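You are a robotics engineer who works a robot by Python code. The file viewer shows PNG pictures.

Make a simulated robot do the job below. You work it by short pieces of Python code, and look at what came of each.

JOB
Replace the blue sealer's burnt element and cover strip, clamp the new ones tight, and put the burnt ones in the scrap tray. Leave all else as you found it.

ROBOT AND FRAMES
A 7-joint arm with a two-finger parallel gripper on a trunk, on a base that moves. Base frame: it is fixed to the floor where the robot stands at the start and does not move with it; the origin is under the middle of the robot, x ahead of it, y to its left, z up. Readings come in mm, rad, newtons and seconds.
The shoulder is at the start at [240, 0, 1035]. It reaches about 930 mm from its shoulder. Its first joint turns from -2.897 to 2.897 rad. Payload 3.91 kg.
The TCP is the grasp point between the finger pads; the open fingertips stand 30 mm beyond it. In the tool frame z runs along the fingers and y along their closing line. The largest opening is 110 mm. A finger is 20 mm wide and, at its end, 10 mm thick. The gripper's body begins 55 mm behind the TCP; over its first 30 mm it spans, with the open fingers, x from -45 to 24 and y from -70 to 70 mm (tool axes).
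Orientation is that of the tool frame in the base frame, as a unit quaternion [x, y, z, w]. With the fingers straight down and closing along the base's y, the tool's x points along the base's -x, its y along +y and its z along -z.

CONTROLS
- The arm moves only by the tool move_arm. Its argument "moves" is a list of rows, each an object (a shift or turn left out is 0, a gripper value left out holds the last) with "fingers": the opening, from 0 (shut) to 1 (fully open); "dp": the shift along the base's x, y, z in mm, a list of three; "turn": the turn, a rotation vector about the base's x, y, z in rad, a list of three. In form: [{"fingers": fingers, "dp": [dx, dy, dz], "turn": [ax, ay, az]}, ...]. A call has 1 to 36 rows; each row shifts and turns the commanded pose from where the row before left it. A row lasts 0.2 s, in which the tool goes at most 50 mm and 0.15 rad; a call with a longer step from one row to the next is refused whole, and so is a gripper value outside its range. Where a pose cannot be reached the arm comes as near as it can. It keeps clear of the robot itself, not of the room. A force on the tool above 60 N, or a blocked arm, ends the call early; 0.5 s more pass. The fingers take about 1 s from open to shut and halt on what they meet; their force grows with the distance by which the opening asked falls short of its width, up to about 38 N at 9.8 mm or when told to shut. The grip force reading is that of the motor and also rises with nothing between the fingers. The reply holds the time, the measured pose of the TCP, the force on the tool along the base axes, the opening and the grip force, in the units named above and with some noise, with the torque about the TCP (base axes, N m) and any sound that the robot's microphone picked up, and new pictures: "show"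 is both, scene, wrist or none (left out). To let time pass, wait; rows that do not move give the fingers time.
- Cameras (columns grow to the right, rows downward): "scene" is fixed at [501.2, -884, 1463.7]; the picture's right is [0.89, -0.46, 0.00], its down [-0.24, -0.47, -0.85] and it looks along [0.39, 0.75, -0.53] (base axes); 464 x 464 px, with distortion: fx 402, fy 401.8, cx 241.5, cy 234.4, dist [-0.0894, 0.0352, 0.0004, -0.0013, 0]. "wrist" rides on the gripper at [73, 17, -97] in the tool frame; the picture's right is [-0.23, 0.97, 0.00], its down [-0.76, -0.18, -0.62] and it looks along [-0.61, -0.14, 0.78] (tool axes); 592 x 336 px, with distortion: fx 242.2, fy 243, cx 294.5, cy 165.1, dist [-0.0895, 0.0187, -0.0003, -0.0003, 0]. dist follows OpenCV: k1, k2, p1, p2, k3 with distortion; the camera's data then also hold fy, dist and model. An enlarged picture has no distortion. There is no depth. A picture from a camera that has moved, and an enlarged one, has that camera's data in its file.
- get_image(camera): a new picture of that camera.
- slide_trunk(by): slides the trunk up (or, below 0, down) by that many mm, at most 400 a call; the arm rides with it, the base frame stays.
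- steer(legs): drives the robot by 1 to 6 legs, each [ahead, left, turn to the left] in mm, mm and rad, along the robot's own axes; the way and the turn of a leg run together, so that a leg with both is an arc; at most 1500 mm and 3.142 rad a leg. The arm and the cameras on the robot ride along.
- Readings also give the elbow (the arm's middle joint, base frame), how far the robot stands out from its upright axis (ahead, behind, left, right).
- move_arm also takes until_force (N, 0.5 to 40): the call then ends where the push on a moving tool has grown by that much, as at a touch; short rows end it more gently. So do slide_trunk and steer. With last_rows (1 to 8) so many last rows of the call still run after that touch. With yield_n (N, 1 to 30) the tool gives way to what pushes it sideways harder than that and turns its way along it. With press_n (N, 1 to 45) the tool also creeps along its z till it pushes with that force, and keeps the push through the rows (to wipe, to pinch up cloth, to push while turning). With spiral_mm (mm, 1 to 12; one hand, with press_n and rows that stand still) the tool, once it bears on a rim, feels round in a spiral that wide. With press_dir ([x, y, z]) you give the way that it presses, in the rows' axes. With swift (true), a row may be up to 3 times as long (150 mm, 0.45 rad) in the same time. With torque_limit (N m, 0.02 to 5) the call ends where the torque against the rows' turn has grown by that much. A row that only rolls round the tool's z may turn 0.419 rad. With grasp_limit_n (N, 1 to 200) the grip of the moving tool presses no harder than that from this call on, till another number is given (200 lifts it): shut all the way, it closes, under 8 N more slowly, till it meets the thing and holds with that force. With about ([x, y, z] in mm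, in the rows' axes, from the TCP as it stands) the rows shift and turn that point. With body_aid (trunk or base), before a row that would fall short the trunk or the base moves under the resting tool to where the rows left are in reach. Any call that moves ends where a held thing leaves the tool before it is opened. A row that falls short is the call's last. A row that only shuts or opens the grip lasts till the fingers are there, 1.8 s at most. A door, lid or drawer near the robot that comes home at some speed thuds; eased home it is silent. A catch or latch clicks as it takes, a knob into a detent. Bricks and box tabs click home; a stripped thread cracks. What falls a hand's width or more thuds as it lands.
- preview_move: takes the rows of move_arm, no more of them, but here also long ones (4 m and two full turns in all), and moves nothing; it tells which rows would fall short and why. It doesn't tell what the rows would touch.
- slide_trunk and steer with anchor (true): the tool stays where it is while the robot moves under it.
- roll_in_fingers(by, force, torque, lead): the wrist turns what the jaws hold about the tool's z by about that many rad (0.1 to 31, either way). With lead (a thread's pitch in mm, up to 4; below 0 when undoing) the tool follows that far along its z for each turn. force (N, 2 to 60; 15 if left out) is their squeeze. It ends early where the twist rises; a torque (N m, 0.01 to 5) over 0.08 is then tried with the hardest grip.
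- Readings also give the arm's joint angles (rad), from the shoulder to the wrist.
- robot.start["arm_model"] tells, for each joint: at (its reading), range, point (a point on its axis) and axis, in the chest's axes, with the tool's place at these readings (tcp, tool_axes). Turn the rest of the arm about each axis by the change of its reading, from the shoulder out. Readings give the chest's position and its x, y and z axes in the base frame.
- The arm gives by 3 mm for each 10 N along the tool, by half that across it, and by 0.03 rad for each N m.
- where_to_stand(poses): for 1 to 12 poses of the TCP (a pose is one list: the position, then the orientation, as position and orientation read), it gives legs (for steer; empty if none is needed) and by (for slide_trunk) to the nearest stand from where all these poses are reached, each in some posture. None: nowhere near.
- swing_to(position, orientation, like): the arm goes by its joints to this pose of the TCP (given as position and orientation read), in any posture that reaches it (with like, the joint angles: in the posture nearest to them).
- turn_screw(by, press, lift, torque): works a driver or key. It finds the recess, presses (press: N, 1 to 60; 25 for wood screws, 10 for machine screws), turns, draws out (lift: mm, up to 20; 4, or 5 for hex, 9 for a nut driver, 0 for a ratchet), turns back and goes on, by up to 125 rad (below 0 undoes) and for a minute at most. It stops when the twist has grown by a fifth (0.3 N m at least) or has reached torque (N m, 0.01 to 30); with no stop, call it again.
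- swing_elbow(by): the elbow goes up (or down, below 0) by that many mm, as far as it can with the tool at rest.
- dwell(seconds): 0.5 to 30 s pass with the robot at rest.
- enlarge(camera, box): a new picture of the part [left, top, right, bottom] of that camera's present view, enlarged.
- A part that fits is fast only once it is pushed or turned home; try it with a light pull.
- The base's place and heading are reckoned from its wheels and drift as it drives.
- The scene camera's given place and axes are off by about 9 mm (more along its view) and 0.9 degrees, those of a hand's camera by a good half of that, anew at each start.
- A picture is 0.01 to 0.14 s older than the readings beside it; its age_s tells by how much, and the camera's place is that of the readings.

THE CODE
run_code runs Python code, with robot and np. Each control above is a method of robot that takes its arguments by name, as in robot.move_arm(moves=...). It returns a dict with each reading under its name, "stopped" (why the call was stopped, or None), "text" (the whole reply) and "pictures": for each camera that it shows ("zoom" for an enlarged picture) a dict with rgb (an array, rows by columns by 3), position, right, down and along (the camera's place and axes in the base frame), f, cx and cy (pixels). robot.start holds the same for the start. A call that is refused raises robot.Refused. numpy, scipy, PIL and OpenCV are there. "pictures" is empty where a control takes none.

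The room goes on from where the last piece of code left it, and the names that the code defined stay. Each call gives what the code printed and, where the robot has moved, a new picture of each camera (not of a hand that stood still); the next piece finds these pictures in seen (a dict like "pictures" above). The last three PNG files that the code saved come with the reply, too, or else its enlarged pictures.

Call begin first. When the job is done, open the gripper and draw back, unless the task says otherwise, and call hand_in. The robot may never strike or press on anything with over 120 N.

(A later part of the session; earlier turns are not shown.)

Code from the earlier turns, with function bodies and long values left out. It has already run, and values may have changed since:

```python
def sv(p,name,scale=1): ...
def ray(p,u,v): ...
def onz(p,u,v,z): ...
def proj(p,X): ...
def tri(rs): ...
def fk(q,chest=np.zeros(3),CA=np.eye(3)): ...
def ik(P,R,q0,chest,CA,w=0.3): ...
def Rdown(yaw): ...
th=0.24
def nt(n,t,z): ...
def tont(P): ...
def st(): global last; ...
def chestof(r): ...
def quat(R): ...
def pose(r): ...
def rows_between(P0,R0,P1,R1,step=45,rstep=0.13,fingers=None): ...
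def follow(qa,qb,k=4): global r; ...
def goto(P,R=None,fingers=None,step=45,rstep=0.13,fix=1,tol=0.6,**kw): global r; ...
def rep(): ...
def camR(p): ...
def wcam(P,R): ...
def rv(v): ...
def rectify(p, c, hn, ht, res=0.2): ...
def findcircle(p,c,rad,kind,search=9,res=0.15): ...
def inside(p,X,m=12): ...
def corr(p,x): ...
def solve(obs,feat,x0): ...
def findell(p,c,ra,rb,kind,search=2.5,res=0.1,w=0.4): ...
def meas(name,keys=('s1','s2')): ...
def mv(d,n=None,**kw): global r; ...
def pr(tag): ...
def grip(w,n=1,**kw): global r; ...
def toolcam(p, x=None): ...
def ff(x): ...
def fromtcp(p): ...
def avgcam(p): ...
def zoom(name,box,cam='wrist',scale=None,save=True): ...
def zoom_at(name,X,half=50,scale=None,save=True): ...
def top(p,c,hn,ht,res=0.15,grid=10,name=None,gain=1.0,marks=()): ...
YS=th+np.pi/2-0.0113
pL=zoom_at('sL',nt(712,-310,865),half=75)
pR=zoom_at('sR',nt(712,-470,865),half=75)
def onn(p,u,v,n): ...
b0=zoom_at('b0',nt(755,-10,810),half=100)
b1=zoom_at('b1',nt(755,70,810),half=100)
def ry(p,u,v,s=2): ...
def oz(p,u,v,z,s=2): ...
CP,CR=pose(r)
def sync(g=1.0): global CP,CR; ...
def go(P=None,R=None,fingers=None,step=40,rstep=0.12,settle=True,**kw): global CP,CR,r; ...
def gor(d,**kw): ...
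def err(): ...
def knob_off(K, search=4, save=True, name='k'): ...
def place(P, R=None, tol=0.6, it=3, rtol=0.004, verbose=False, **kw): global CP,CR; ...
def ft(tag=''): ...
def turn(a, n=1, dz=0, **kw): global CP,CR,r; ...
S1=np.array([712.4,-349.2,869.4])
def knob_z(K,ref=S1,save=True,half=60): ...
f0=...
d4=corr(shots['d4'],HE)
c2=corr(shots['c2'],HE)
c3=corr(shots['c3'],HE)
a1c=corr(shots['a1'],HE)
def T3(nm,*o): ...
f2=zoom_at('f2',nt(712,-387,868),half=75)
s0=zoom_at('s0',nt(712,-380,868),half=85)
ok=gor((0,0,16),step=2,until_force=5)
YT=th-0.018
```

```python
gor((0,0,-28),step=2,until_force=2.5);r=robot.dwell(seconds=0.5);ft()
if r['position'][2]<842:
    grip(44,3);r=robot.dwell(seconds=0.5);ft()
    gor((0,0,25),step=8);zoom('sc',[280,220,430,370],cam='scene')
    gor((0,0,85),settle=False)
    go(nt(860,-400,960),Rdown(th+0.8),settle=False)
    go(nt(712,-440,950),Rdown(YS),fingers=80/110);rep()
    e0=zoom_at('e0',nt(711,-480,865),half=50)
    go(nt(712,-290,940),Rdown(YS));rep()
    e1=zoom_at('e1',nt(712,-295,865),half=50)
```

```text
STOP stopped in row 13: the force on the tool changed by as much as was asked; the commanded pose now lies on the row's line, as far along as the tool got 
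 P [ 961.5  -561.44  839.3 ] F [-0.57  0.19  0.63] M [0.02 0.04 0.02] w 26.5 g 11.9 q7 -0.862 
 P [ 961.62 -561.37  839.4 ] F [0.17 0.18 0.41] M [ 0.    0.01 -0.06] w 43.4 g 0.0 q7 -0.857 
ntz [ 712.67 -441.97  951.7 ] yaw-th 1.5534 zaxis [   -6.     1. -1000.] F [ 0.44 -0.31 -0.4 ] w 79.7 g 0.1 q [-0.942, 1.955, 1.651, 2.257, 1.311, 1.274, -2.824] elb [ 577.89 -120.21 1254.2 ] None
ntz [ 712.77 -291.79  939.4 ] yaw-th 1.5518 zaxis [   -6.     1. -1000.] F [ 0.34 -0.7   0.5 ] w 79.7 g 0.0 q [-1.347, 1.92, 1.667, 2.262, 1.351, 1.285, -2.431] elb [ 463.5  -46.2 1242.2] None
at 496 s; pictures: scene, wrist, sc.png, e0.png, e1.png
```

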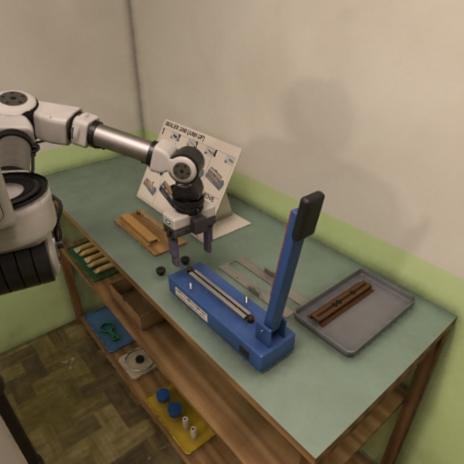

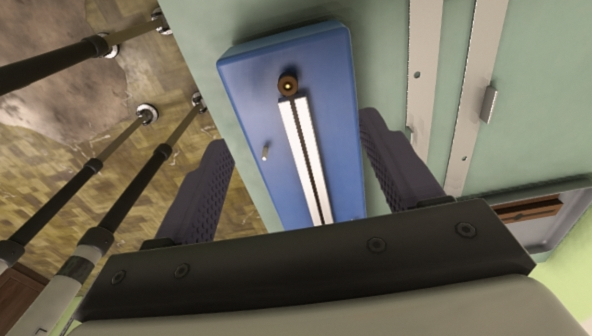

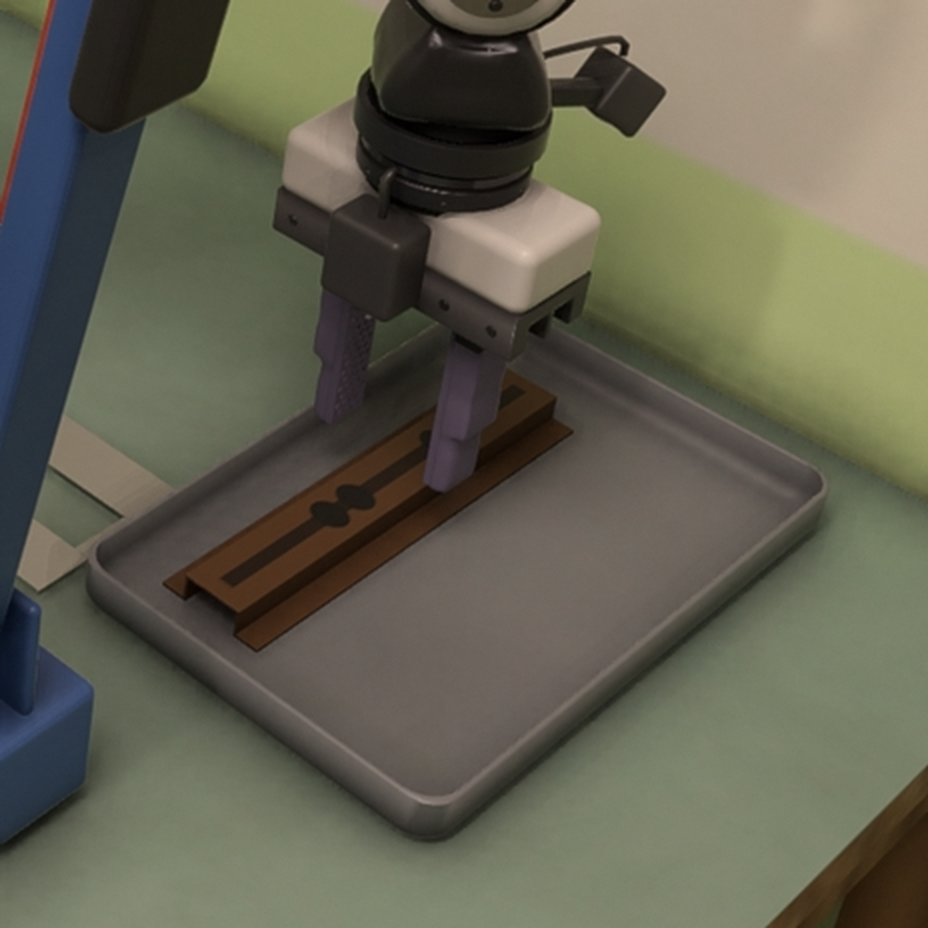

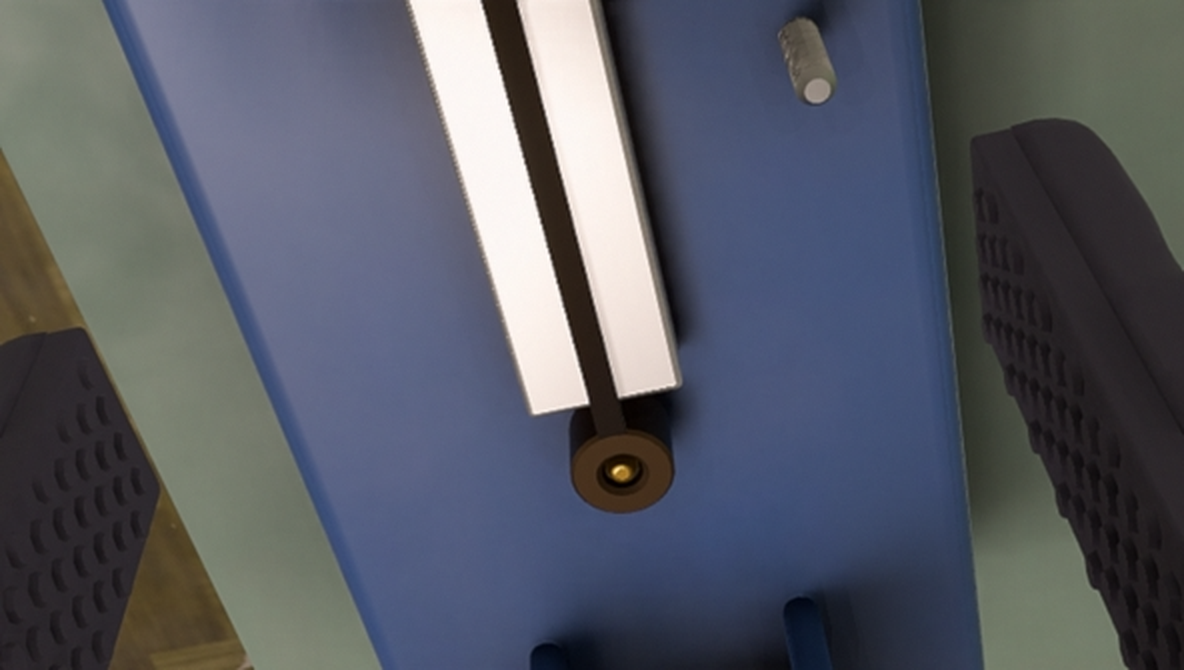

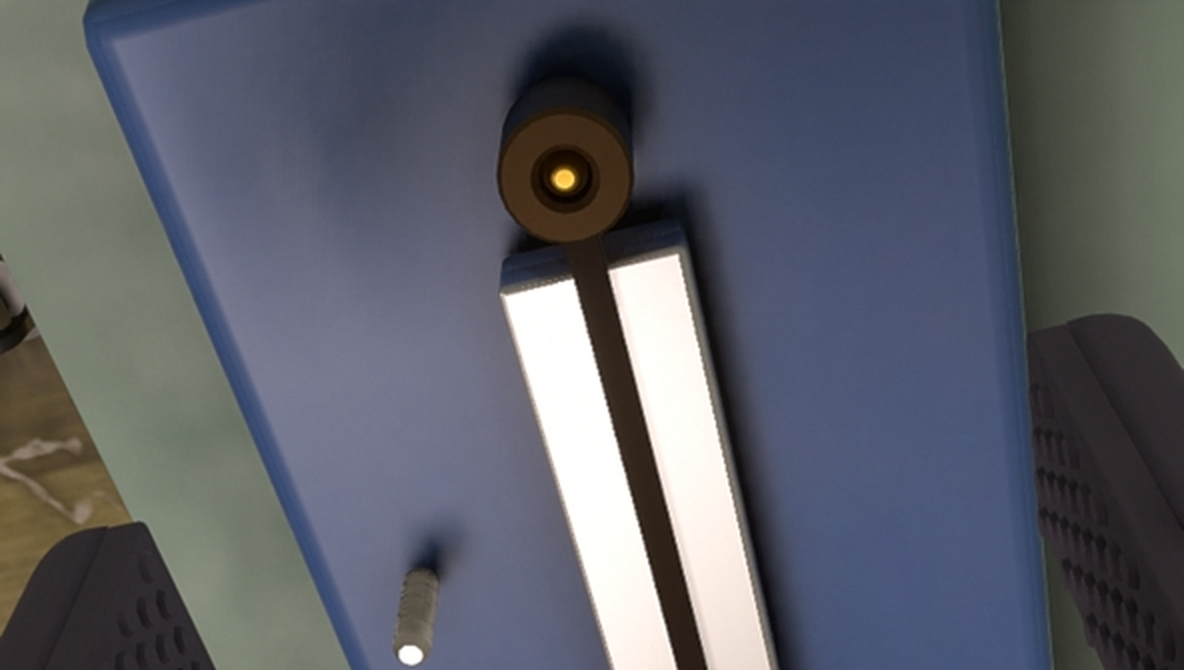

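```python
print(oz(e1,566,177,867),oz(e0,622,470,867),oz(e1,501,295,865.5),oz(e1,685,245,865.5),oz(e0,532,415,865.5),oz(e0,680,385,865.5),oz(e1,410,654,871),oz(e0,817,90,871))
go(nt(713.2,-272,930),Rdown(th),fingers=34/110,settle=False,grasp_limit_n=200)
go(nt(713.2,-272,920),Rdown(YS-np.pi))
place(nt(713.2,-272,906),it=2);rep()
e2=zoom_at('e2',nt(713,-275,866),half=45)
X,sc=findell(e2,np.array([713.2,-274.8,867]),3.6,3.6,'dark',search=4);print(tont(X),sc)
```

```text
[ 713.6  -274.69  867.  ] [ 710.65 -499.87  867.  ] [ 702.78 -286.43  865.5 ] [ 724.32 -285.85  865.5 ] [ 700.42 -488.57  865.5 ] [ 721.31 -488.8   865.5 ] [ 678.46 -328.18  871.  ] [ 745.22 -448.55  871.  ]
ntz [ 713.26 -272.55  905.8 ] yaw-th -1.5826 zaxis [   -2.     3. -1000.] F [ 0.14  0.58 -0.1 ] w 34.2 g 0.1 q [-1.386, 1.696, 1.67, 2.246, 1.536, 1.419, 0.719] elb [ 452.59  -26.44 1165.7 ] None
[ 712.5 -274.   867. ] 0.363554447889328
at 505 s; pictures: scene, wrist, e2.png
```

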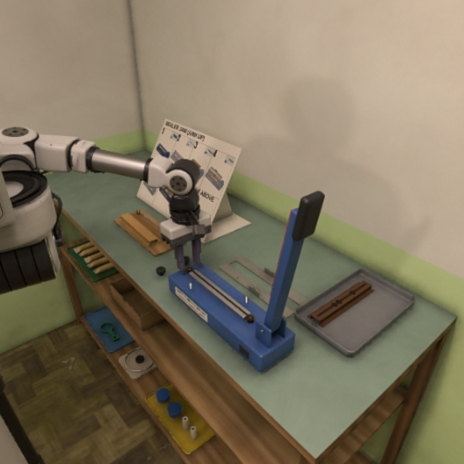

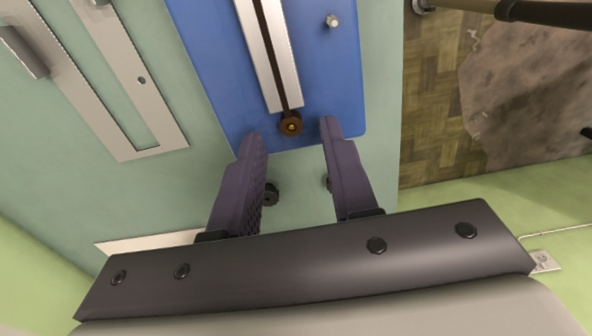

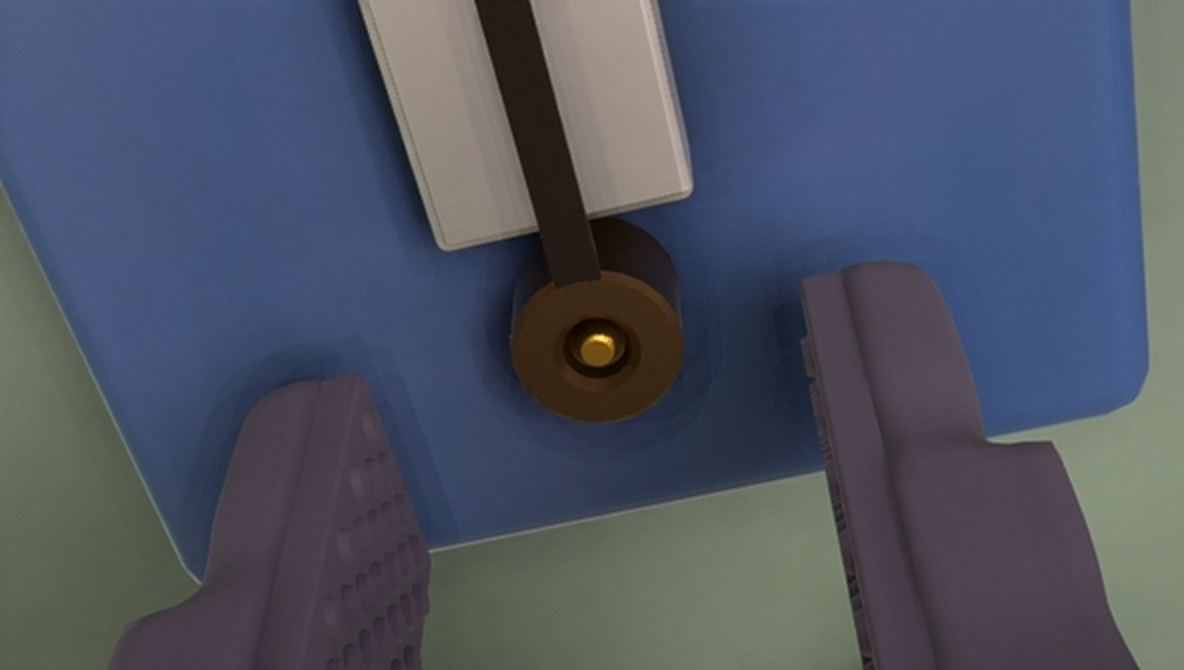

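```python
place(nt(713.0,-271.8,889),step=3,it=2,until_force=4);rep()
grip(0,3);r=robot.dwell(seconds=0.6);ft('grip')
sync(0.3)
for i in range(3):
    ok=gor((0,0,3),step=1.5,until_force=5);ft(i)
    if not ok:break
zoom('sc',[170,240,280,350],cam='scene')
e3=zoom('e3',[150,0,440,165])
```

```text
ntz [ 712.84 -272.14  889.  ] yaw-th -1.5826 zaxis [    6.    -1. -1000.] F [-0.1   0.85  0.4 ] w 34.2 g 0.0 q [-1.388, 1.676, 1.709, 2.25, 1.578, 1.393, 0.714] elb [ 456.93  -21.74 1157.7 ] None
grip P [ 711.74 -269.92  888.6 ] F [ 0.79 -0.43  0.12] M [-0.02 -0.01  0.01] w 13.8 g 38.5 q7 0.723 
0 P [ 711.21 -269.99  890.8 ] F [ 2.14  1.4  -0.9 ] M [ 0.03 -0.03 -0.02] w 13.8 g 38.2 q7 0.719 
1 P [ 712.89 -271.13  894.1 ] F [ 2.37  0.63 -0.87] M [ 0.08 -0.11 -0.01] w 13.8 g 38.1 q7 0.721 
2 P [ 711.94 -271.62  897.8 ] F [ 2.15  1.37 -0.94] M [ 0.1  -0.07  0.02] w 13.8 g 37.7 q7 0.719
at 515 s; pictures: scene, wrist, sc.png, e3.png
```

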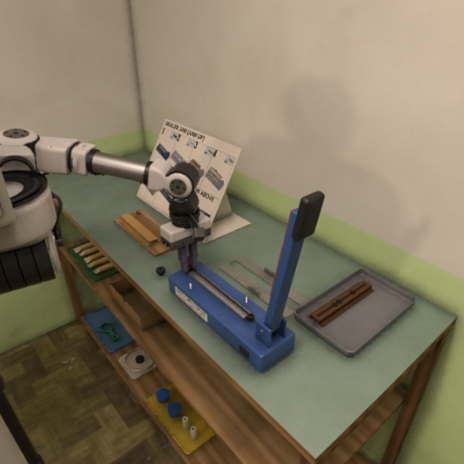

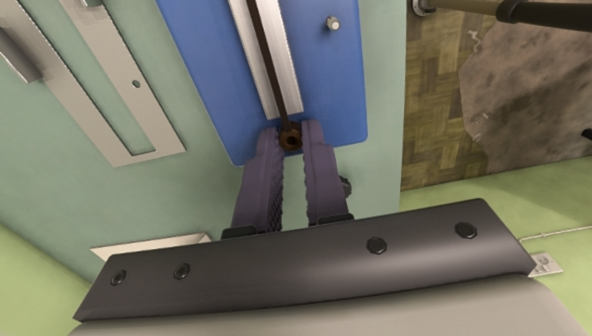

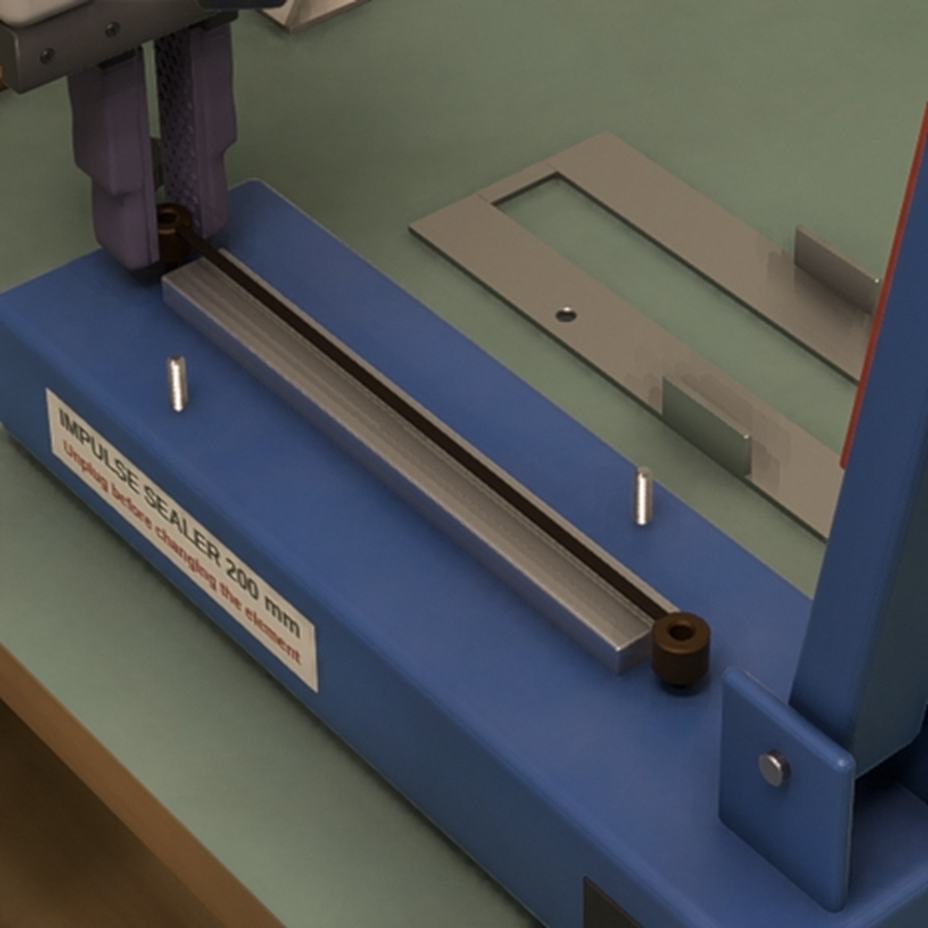

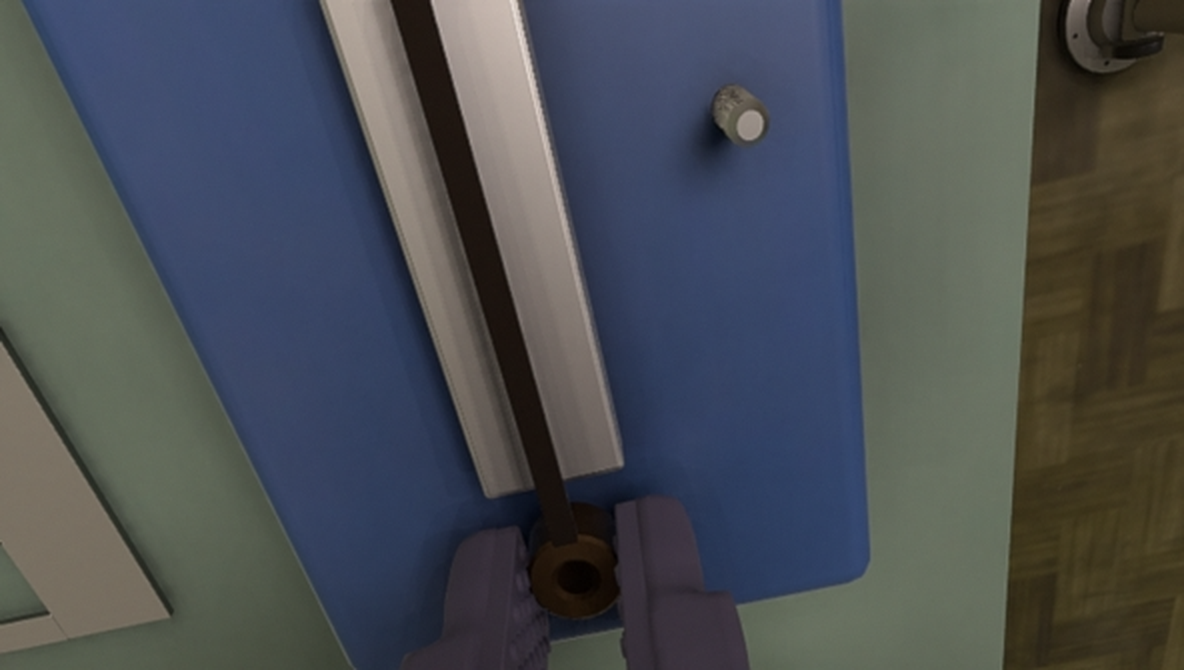

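```python
ok=gor((0,0,9),step=1.5,until_force=5);ft()
if ok:gor((0,0,25),step=5,until_force=5);ft()
zoom('sc',[170,235,280,345],cam='scene')
```

```text
P [ 712.5  -271.44  907.2 ] F [0.04 0.47 0.04] M [ 0.02  0.01 -0.06] w 13.8 g 38.1 q7 0.724 
 P [ 711.51 -272.13  931.4 ] F [-0.25 -0.1  -0.34] M [ 0.02  0.   -0.04] w 13.8 g 37.7 q7 0.728
at 519 s; pictures: scene, wrist, sc.png
```

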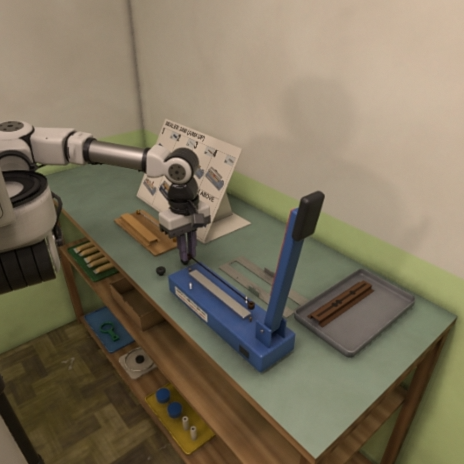

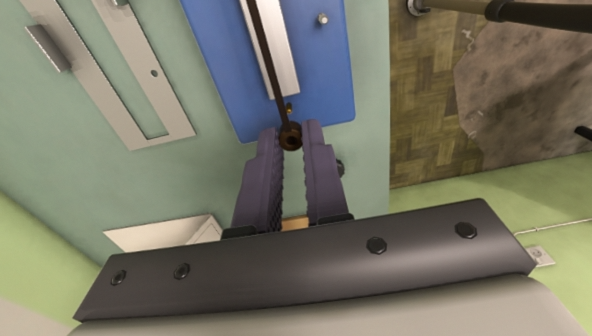

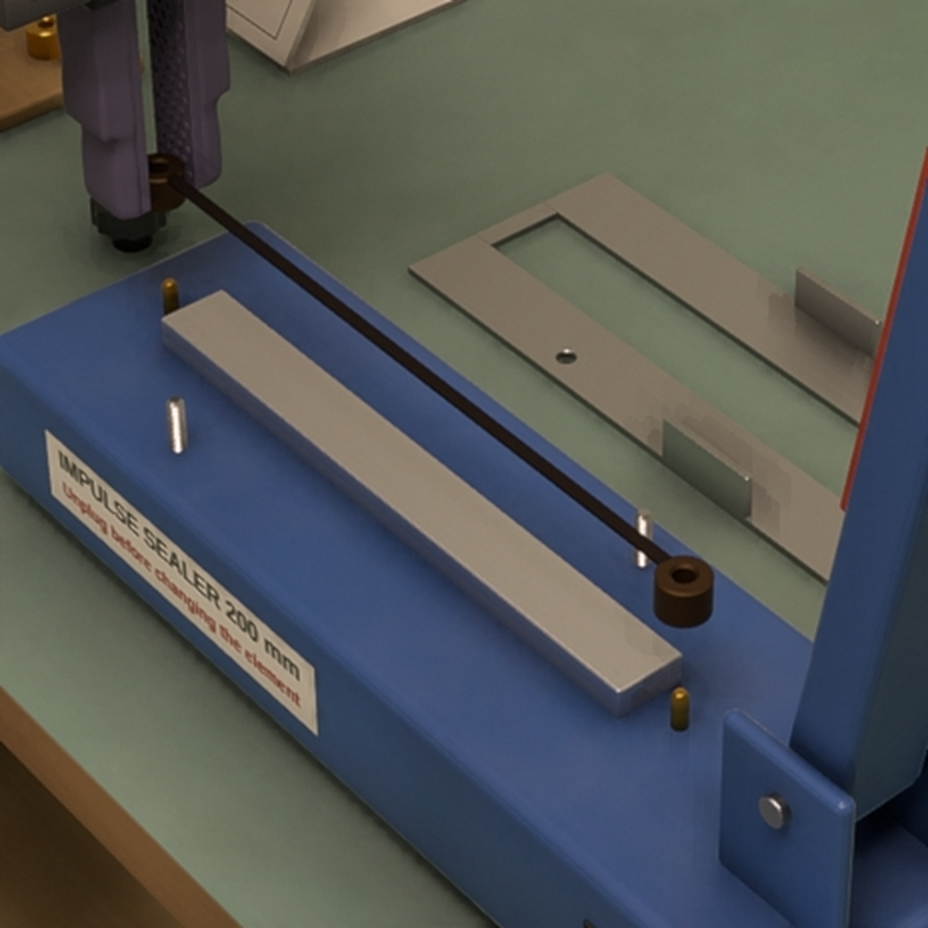

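```python
go(nt(845,-300,940),step=25,settle=False)
go(nt(848,-380,940),Rdown(YT),step=25,rstep=0.09,settle=False)
go(nt(850,-540,920),step=25);rep()
ch,CA=chestof(r)
q,e=ik(nt(850,-622,840),Rdown(YT),np.array(r['joint angles']),ch,CA);pts=fk(q,ch,CA)[2];print(q,[tont(x) for x in pts])
zoom('sc',[230,150,430,350],cam='scene')
```

```text
ntz [ 847.45 -539.5   918.8 ] yaw-th -0.0216 zaxis [    2.    -2. -1000.] F [-0.82 -0.42  0.3 ] w 13.8 g 37.5 q [-0.525, 1.752, 1.728, 1.714, 1.412, 1.389, -1.15] elb [ 678.06 -223.28 1182.3 ] None
[-0.29  1.62  1.82  1.54  1.51  1.32 -1.23] [array([ 350.37, -367.66, 1222.6 ]), array([ 350.37, -367.66, 1122.6 ]), array([ 454.05, -338.12, 1128.26]), array([ 705.94, -301.94, 1132.69]), array([ 774.86, -397.14, 1106.08]), array([ 849.92, -622.  , 1045.  ]), array([ 849.91, -622.  ,  975.  ])]
at 527 s; pictures: scene, wrist, sc.png
```

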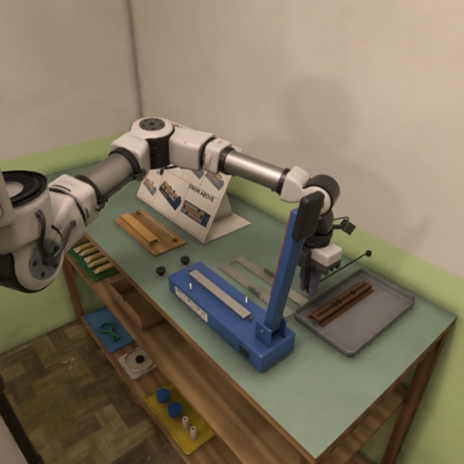

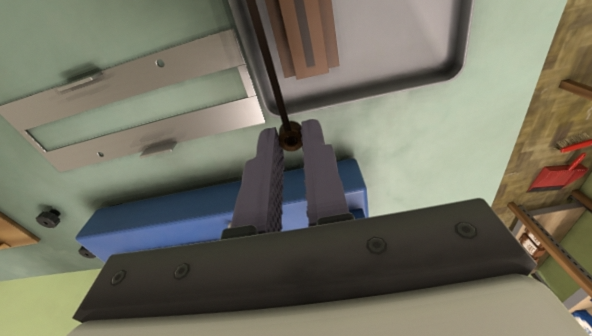

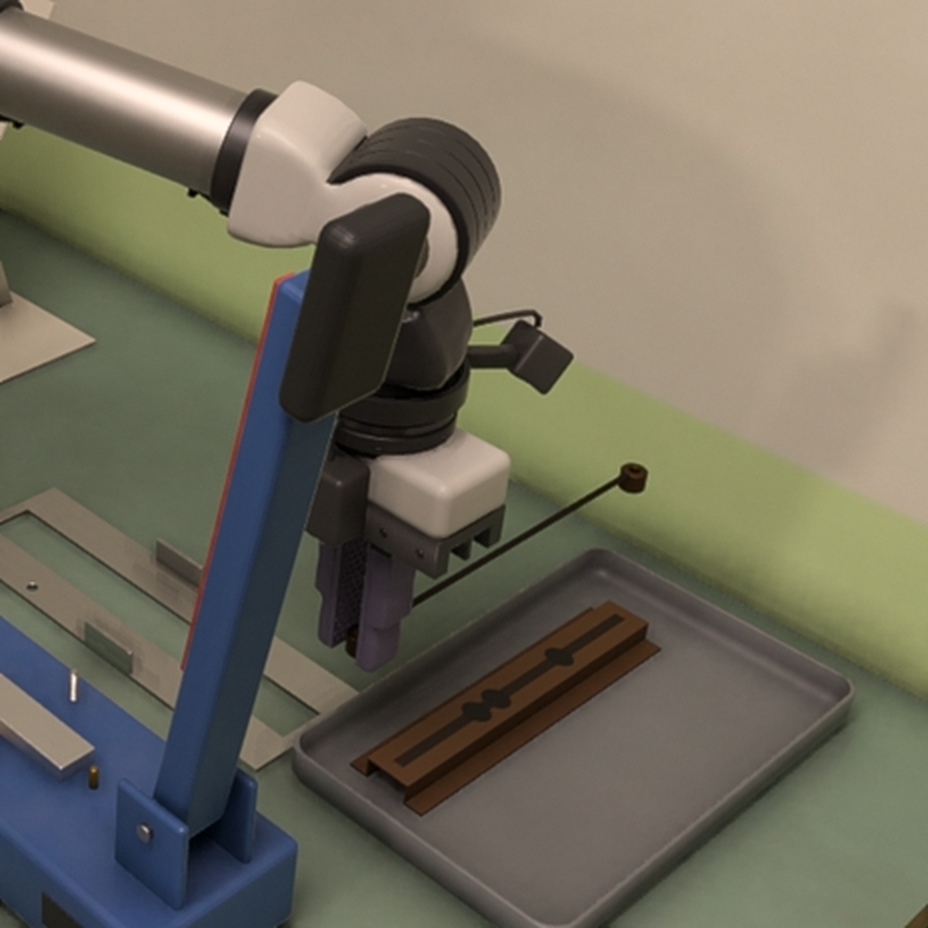

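```python
go(nt(850.5,-625,900),step=15,until_force=6);place(nt(850.5,-625,856),step=10,it=1);rep()
zoom('sc',[290,240,425,375],cam='scene')
e4=zoom('e4',[130,0,460,187])
```

```text
ntz [ 849.37 -623.36  856.3 ] yaw-th -0.0216 zaxis [    2.    -2. -1000.] F [-0.14 -1.   -0.3 ] w 13.8 g 37.7 q [-0.29, 1.653, 1.817, 1.548, 1.482, 1.325, -1.229] elb [ 707.42 -303.97 1144.6 ] None
at 534 s; pictures: scene, wrist, sc.png, e4.png
```

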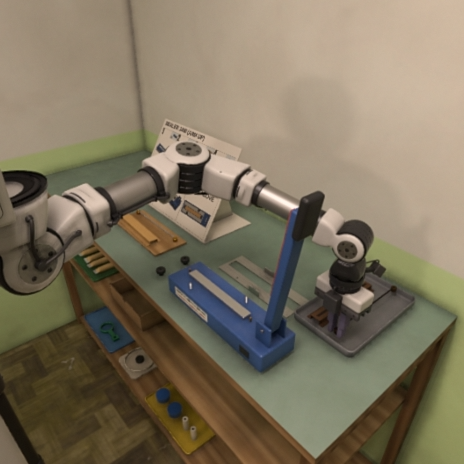

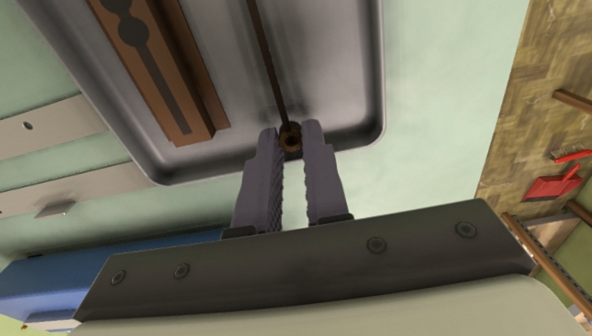

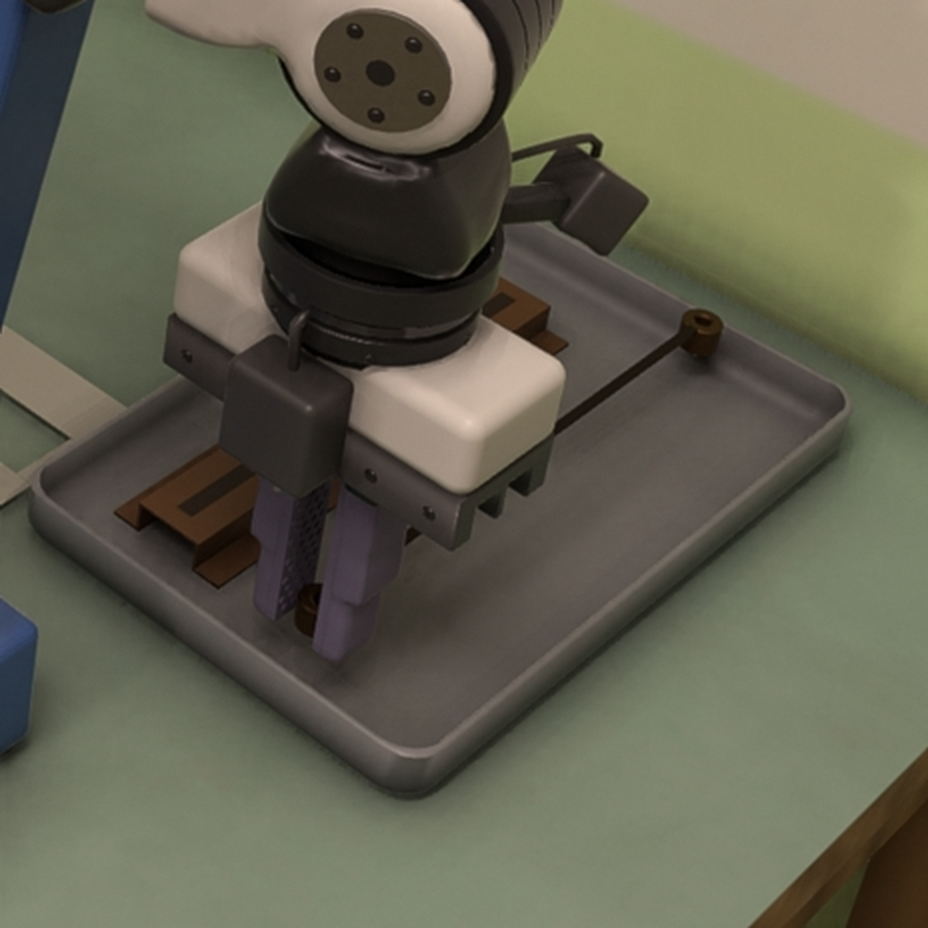

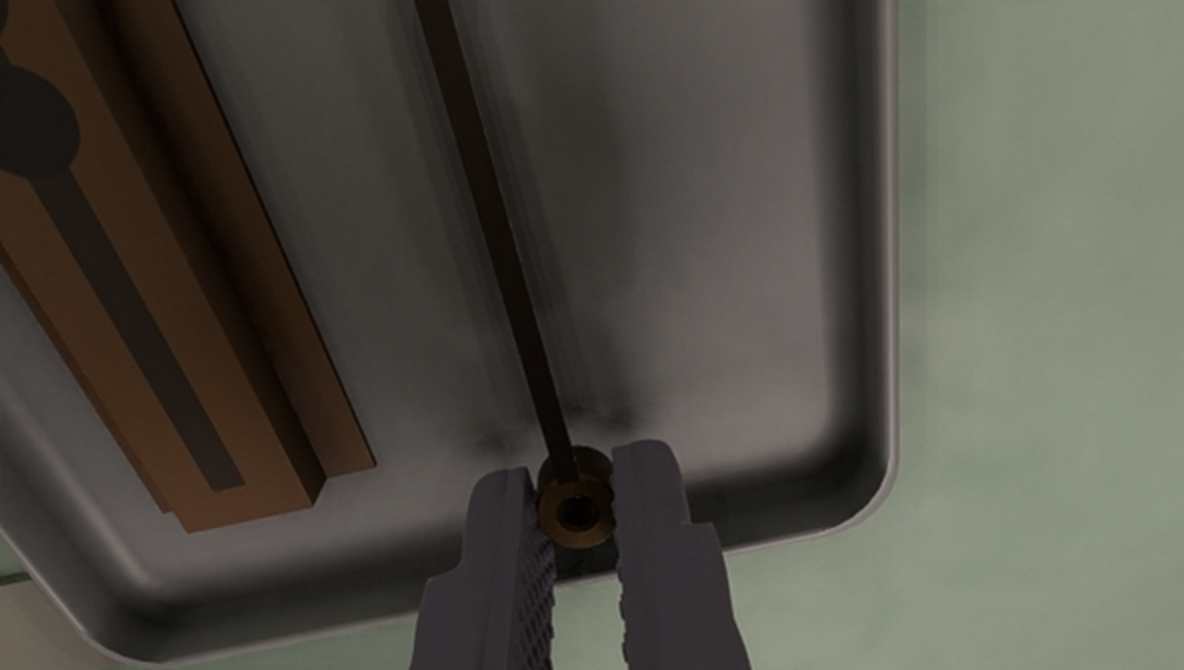

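```python
gor((0,0,-24),step=2,until_force=2.5);r=robot.dwell(seconds=0.5);ft()
if r['position'][2]<840:
    grip(30,3);r=robot.dwell(seconds=0.5);ft()
    gor((0,0,25),step=8);gor((0,0,55),settle=False)
    go(nt(850,-420,940),step=25)
    zoom('sc',[290,240,425,375],cam='scene')
```

```text
STOP stopped in row 12: the force on the tool changed by as much as was asked; the commanded pose now lies on the row's line, as far along as the tool got 
 P [ 850.57 -625.61  837.2 ] F [-0.02  0.19  0.25] M [0.   0.06 0.01] w 13.8 g 38.1 q7 -1.232 
 P [ 850.57 -625.61  837.3 ] F [-0.3   0.01 -0.06] M [0.   0.02 0.01] w 30.0 g 0.1 q7 -1.232
at 544 s; pictures: scene, wrist, sc.png
```

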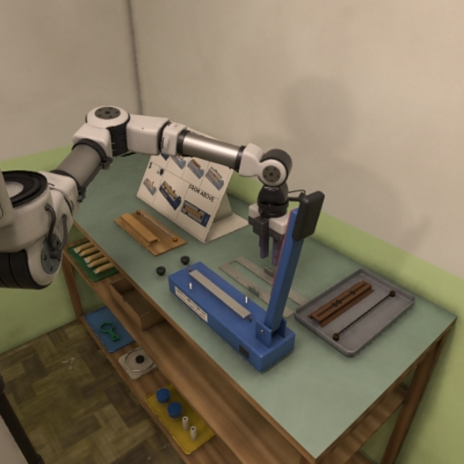

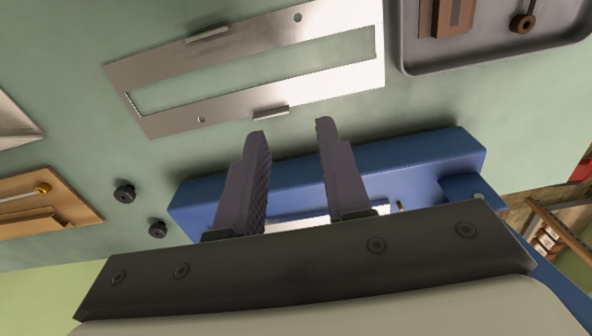

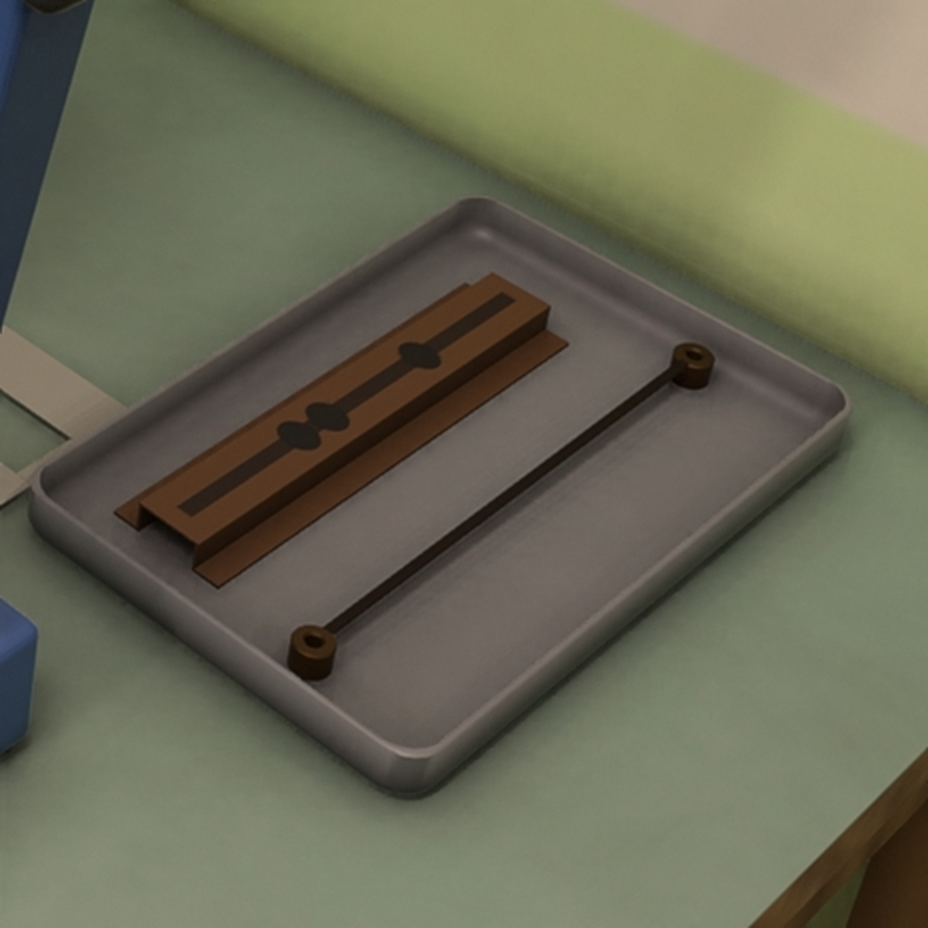

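```python
go(nt(760,-420,940),Rdown(th+1.0),fingers=70/110,settle=False)
go(nt(711,-470,930),Rdown(YS-0.15));rep()
g0=zoom_at('g0',nt(720,-480,865),half=45)
go(nt(712,-400,930),Rdown(YS));rep()
g1=zoom_at('g1',nt(720,-480,865),half=35)
go(nt(713,-285,930),Rdown(YS));rep()
g2=zoom_at('g2',nt(705,-295,865),half=50)
```

```text
ntz [ 710.98 -467.81  927.7 ] yaw-th 1.4143 zaxis [    6.    -1. -1000.] F [-0.6  -0.78 -0.2 ] w 69.7 g 0.0 q [-0.852, 1.89, 1.703, 2.255, 1.403, 1.269, -2.782] elb [ 607.47 -138.57 1230.5 ] None
ntz [ 710.44 -398.49  927.9 ] yaw-th 1.559 zaxis [    2.    -6. -1000.] F [-0.34 -0.12  0.  ] w 69.7 g 0.2 q [-1.065, 1.897, 1.688, 2.293, 1.393, 1.265, -2.752] elb [ 550.54  -88.09 1232.5 ] None
ntz [ 709.97 -285.55  930.1 ] yaw-th 1.5634 zaxis [   -0.    -3. -1000.] F [-0.34  0.29 -0.3 ] w 69.7 g 0.1 q [-1.361, 1.895, 1.691, 2.264, 1.386, 1.271, -2.433] elb [ 460.43  -43.6  1230.7 ] None
at 551 s; pictures: scene, wrist, g0.png, g1.png, g2.png
```

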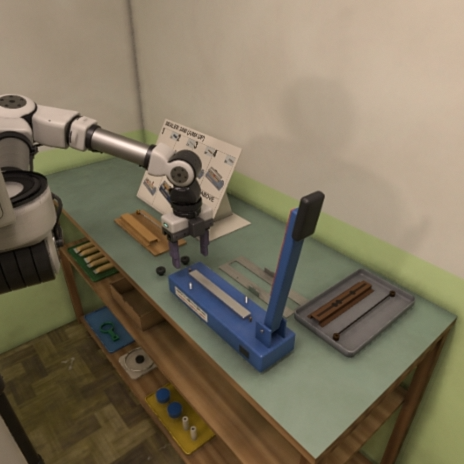

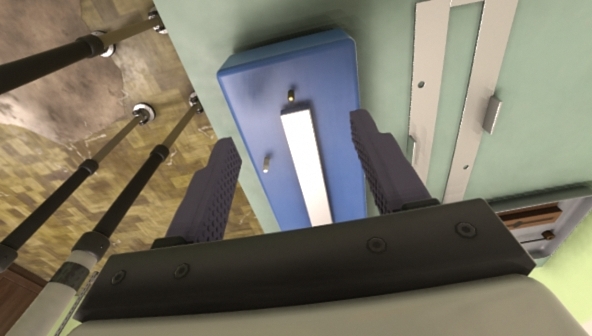

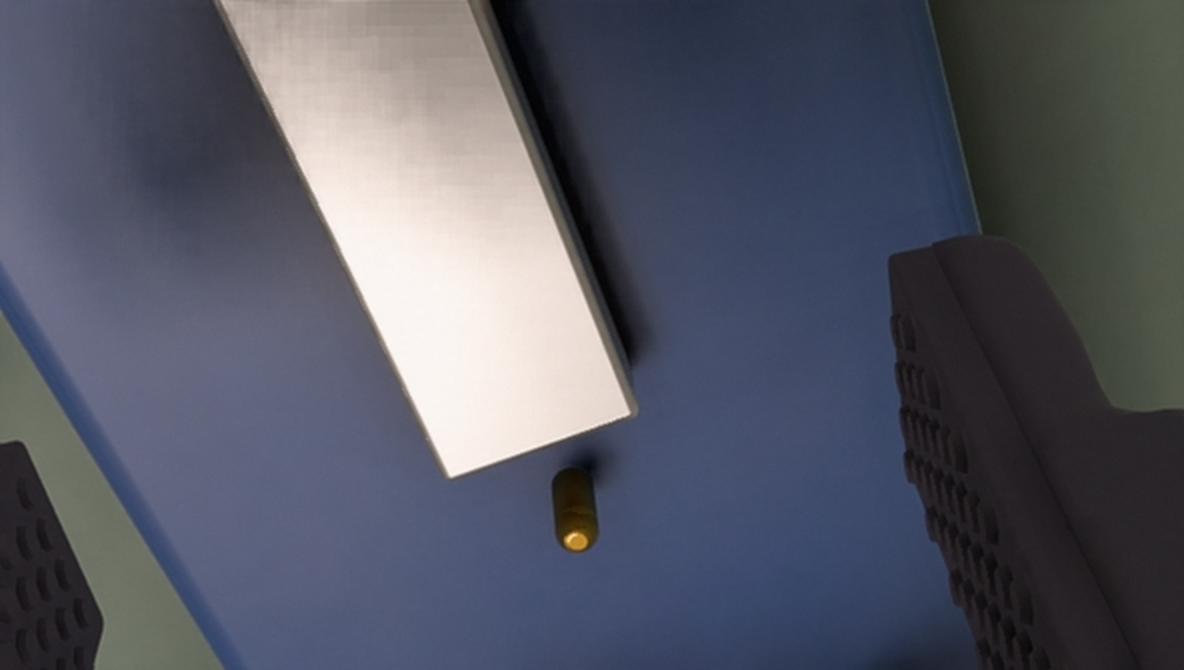

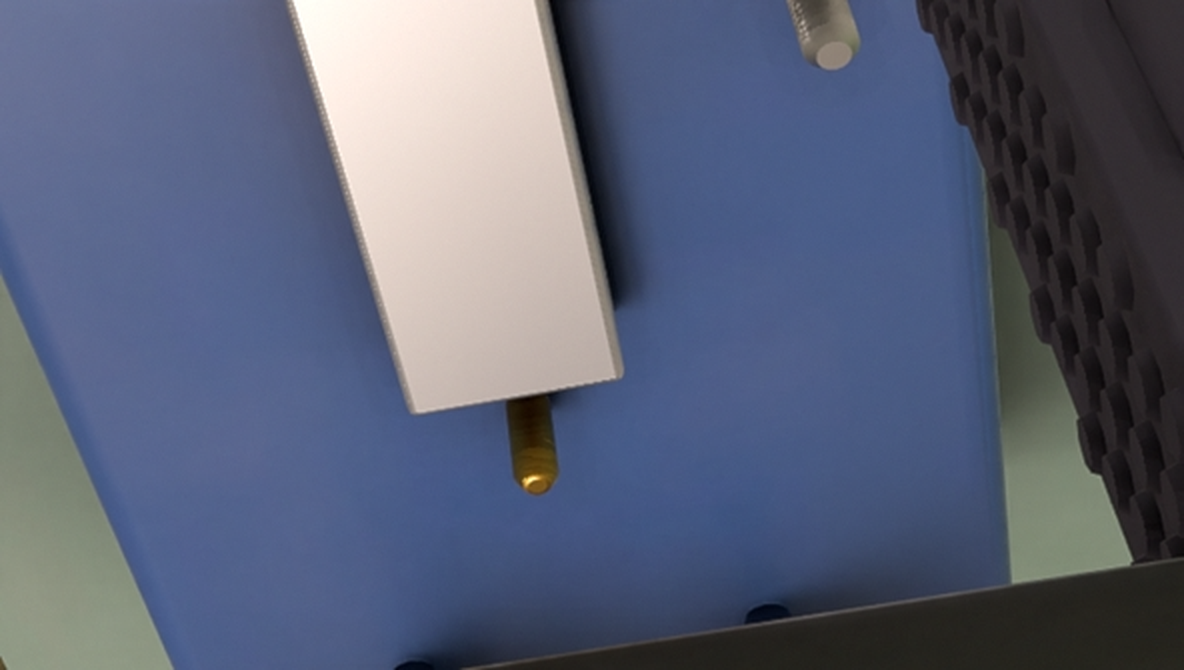

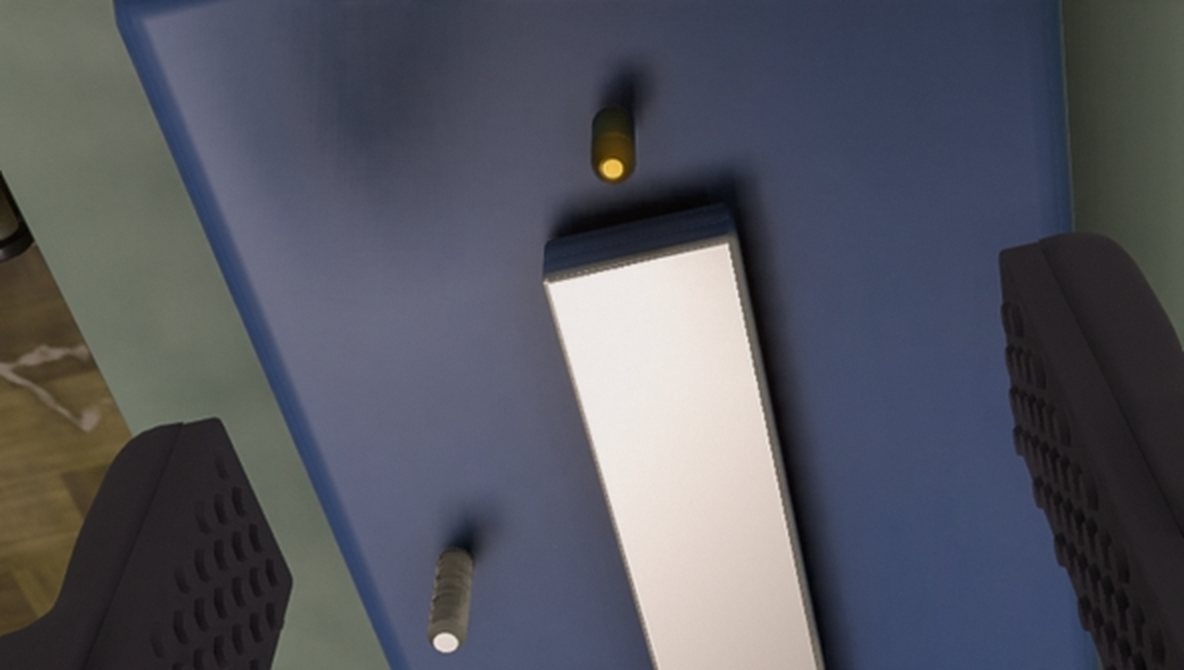

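```python
PINL=T3('pinL',(g2,611,168),(e1,563,179),(e2,597,349),(pL,547,170),(c2,205,433),(c3,387,649),(a1c,613,212))
PINR=T3('pinR',(g0,576,540),(g1,537,485),(e0,622,473),(pR,618,478),(d4,721,650))
ST1=T3('stud1',(g2,446,642),(e1,410,654),(f0,279,41),(s0,274,74),(e3,750,125))
ST2=T3('stud2',(g1,834,56),(e0,817,90),(f2,873,617))
T3('bar corner',(g2,547,284),(e1,501,295),(e2,691,195));T3('bar corner',(g2,733,240),(e1,685,245),(e2,443,250))
T3('bar corner R',(g0,448,478),(g1,412,414),(e0,532,415))
d=PINL-PINR;print(np.linalg.norm(d),np.arctan2(d[0],d[1]))
go(nt(790,60,930),Rdown(th+np.pi/2),step=30);rep()
h0=zoom('h0',[200,0,592,222])
```

```text
pinL [ 712.94 -274.72  866.19] [0.4  0.41 0.67 0.42 0.96 0.44 0.29]
pinR [ 710.8  -500.16  866.81] [0.22 1.03 0.4  0.25 0.88]
stud1 [ 678.98 -326.76  873.1 ] [0.47 0.15 0.16 1.17 1.04]
stud2 [ 745.23 -448.94  869.89] [0.66 0.13 0.7 ]
bar corner [ 702.44 -286.    866.23] [0.04 0.48 0.51]
bar corner [ 723.6  -285.9   865.48] [0.29 0.71 0.5 ]
bar corner R [ 699.98 -491.05  861.42] [0.15 0.22 0.32]
225.4481339638483 0.009488849887932128
ntz [788.03  62.88 929.5 ] yaw-th 1.5734 zaxis [    2.    -3. -1000.] F [ 1.12 -0.07  0.2 ] w 69.7 g 0.0 q [-1.431, 1.752, 1.778, 1.309, 1.335, 1.417, -1.426] elb [ 439.93  -23.03 1178.  ] None
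at 554 s; pictures: scene, wrist, h0.png
```

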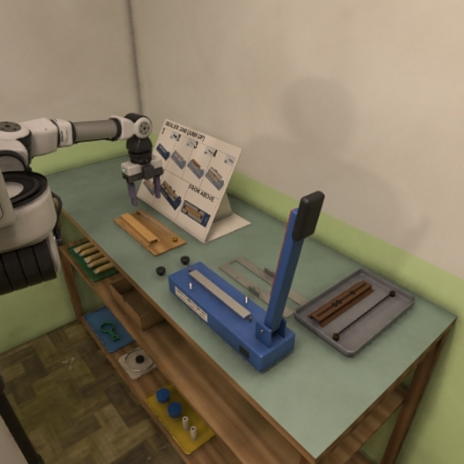

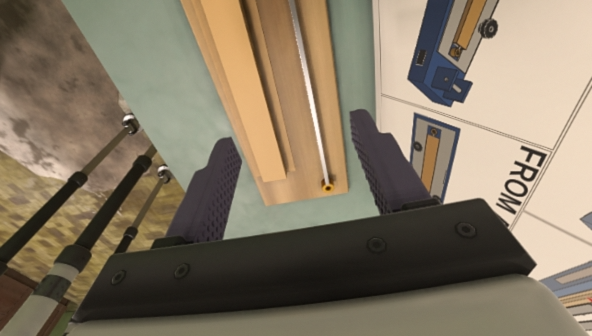

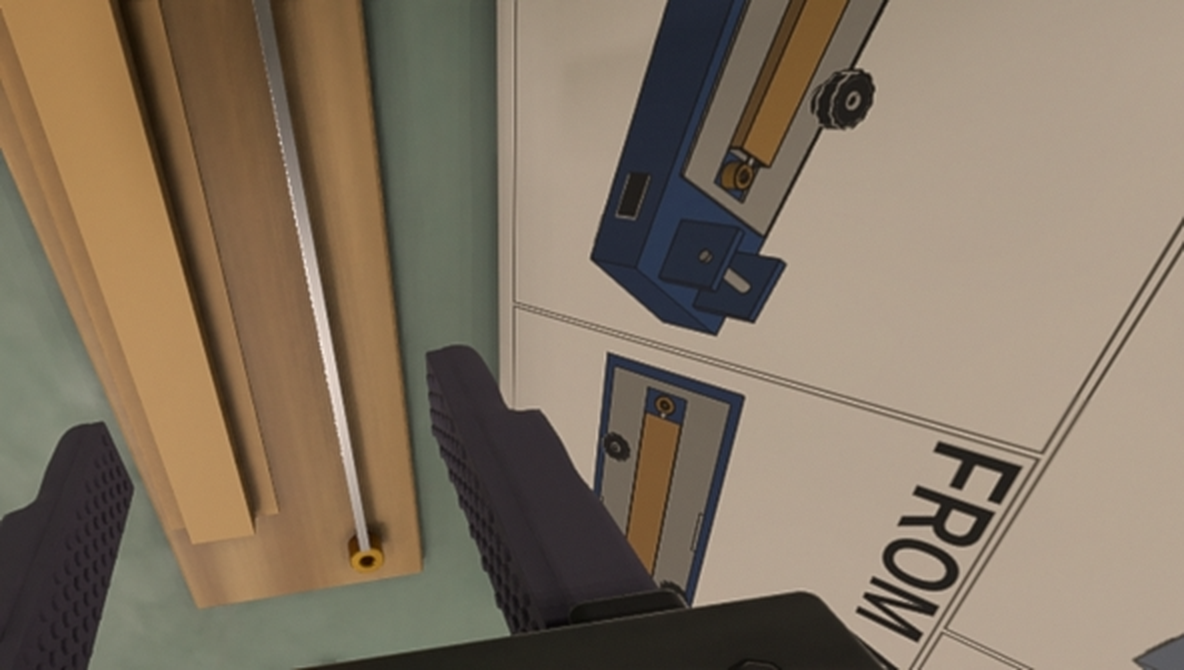

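```python
T3('card line',(h0,514,305),(b0,938,104))
T3('card eyelet',(h0,665,405),(b0,1134,185))
T3('card hinge',(h0,706,257),(b1,1092,355))
T3('card socket',(h0,632,195),(b1,1028,296))
T3('eyeR',(h0,366,558),(b0,747,458),(b1,747,585))
print('eyeL',oz(b1,701,27,816))
print(robot.preview_move(moves=[{'dp':(nt(805,163,838)-CP).tolist()}])['text'])
go(nt(803,160,900),fingers=32/110,step=25);rep()
h1=zoom_at('h1',nt(805,140,816),half=60)
```

```text
card line [866.79  38.78 816.  ] [0.02 0.02]
card eyelet [896.13  19.61 861.62] [0.19 0.19]
card hinge [900.35  61.95 861.49] [0.02 0.02]
card socket [888.59  75.65 844.85] [0.23 0.23]
eyeR [803.15 -63.19 816.57] [0.46 0.57 0.12]
eyeL [804.62 163.64 816.  ]
every row is in reach
ntz [802.66 160.51 897.4 ] yaw-th 1.5734 zaxis [    2.    -3. -1000.] F [-0.07 -0.7   0.  ] w 31.4 g 0.0 q [-1.243, 1.634, 1.81, 0.75, 1.347, 1.454, -1.072] elb [ 504.27  -40.32 1136.8 ] None
at 556 s; pictures: scene, wrist, h1.png
```

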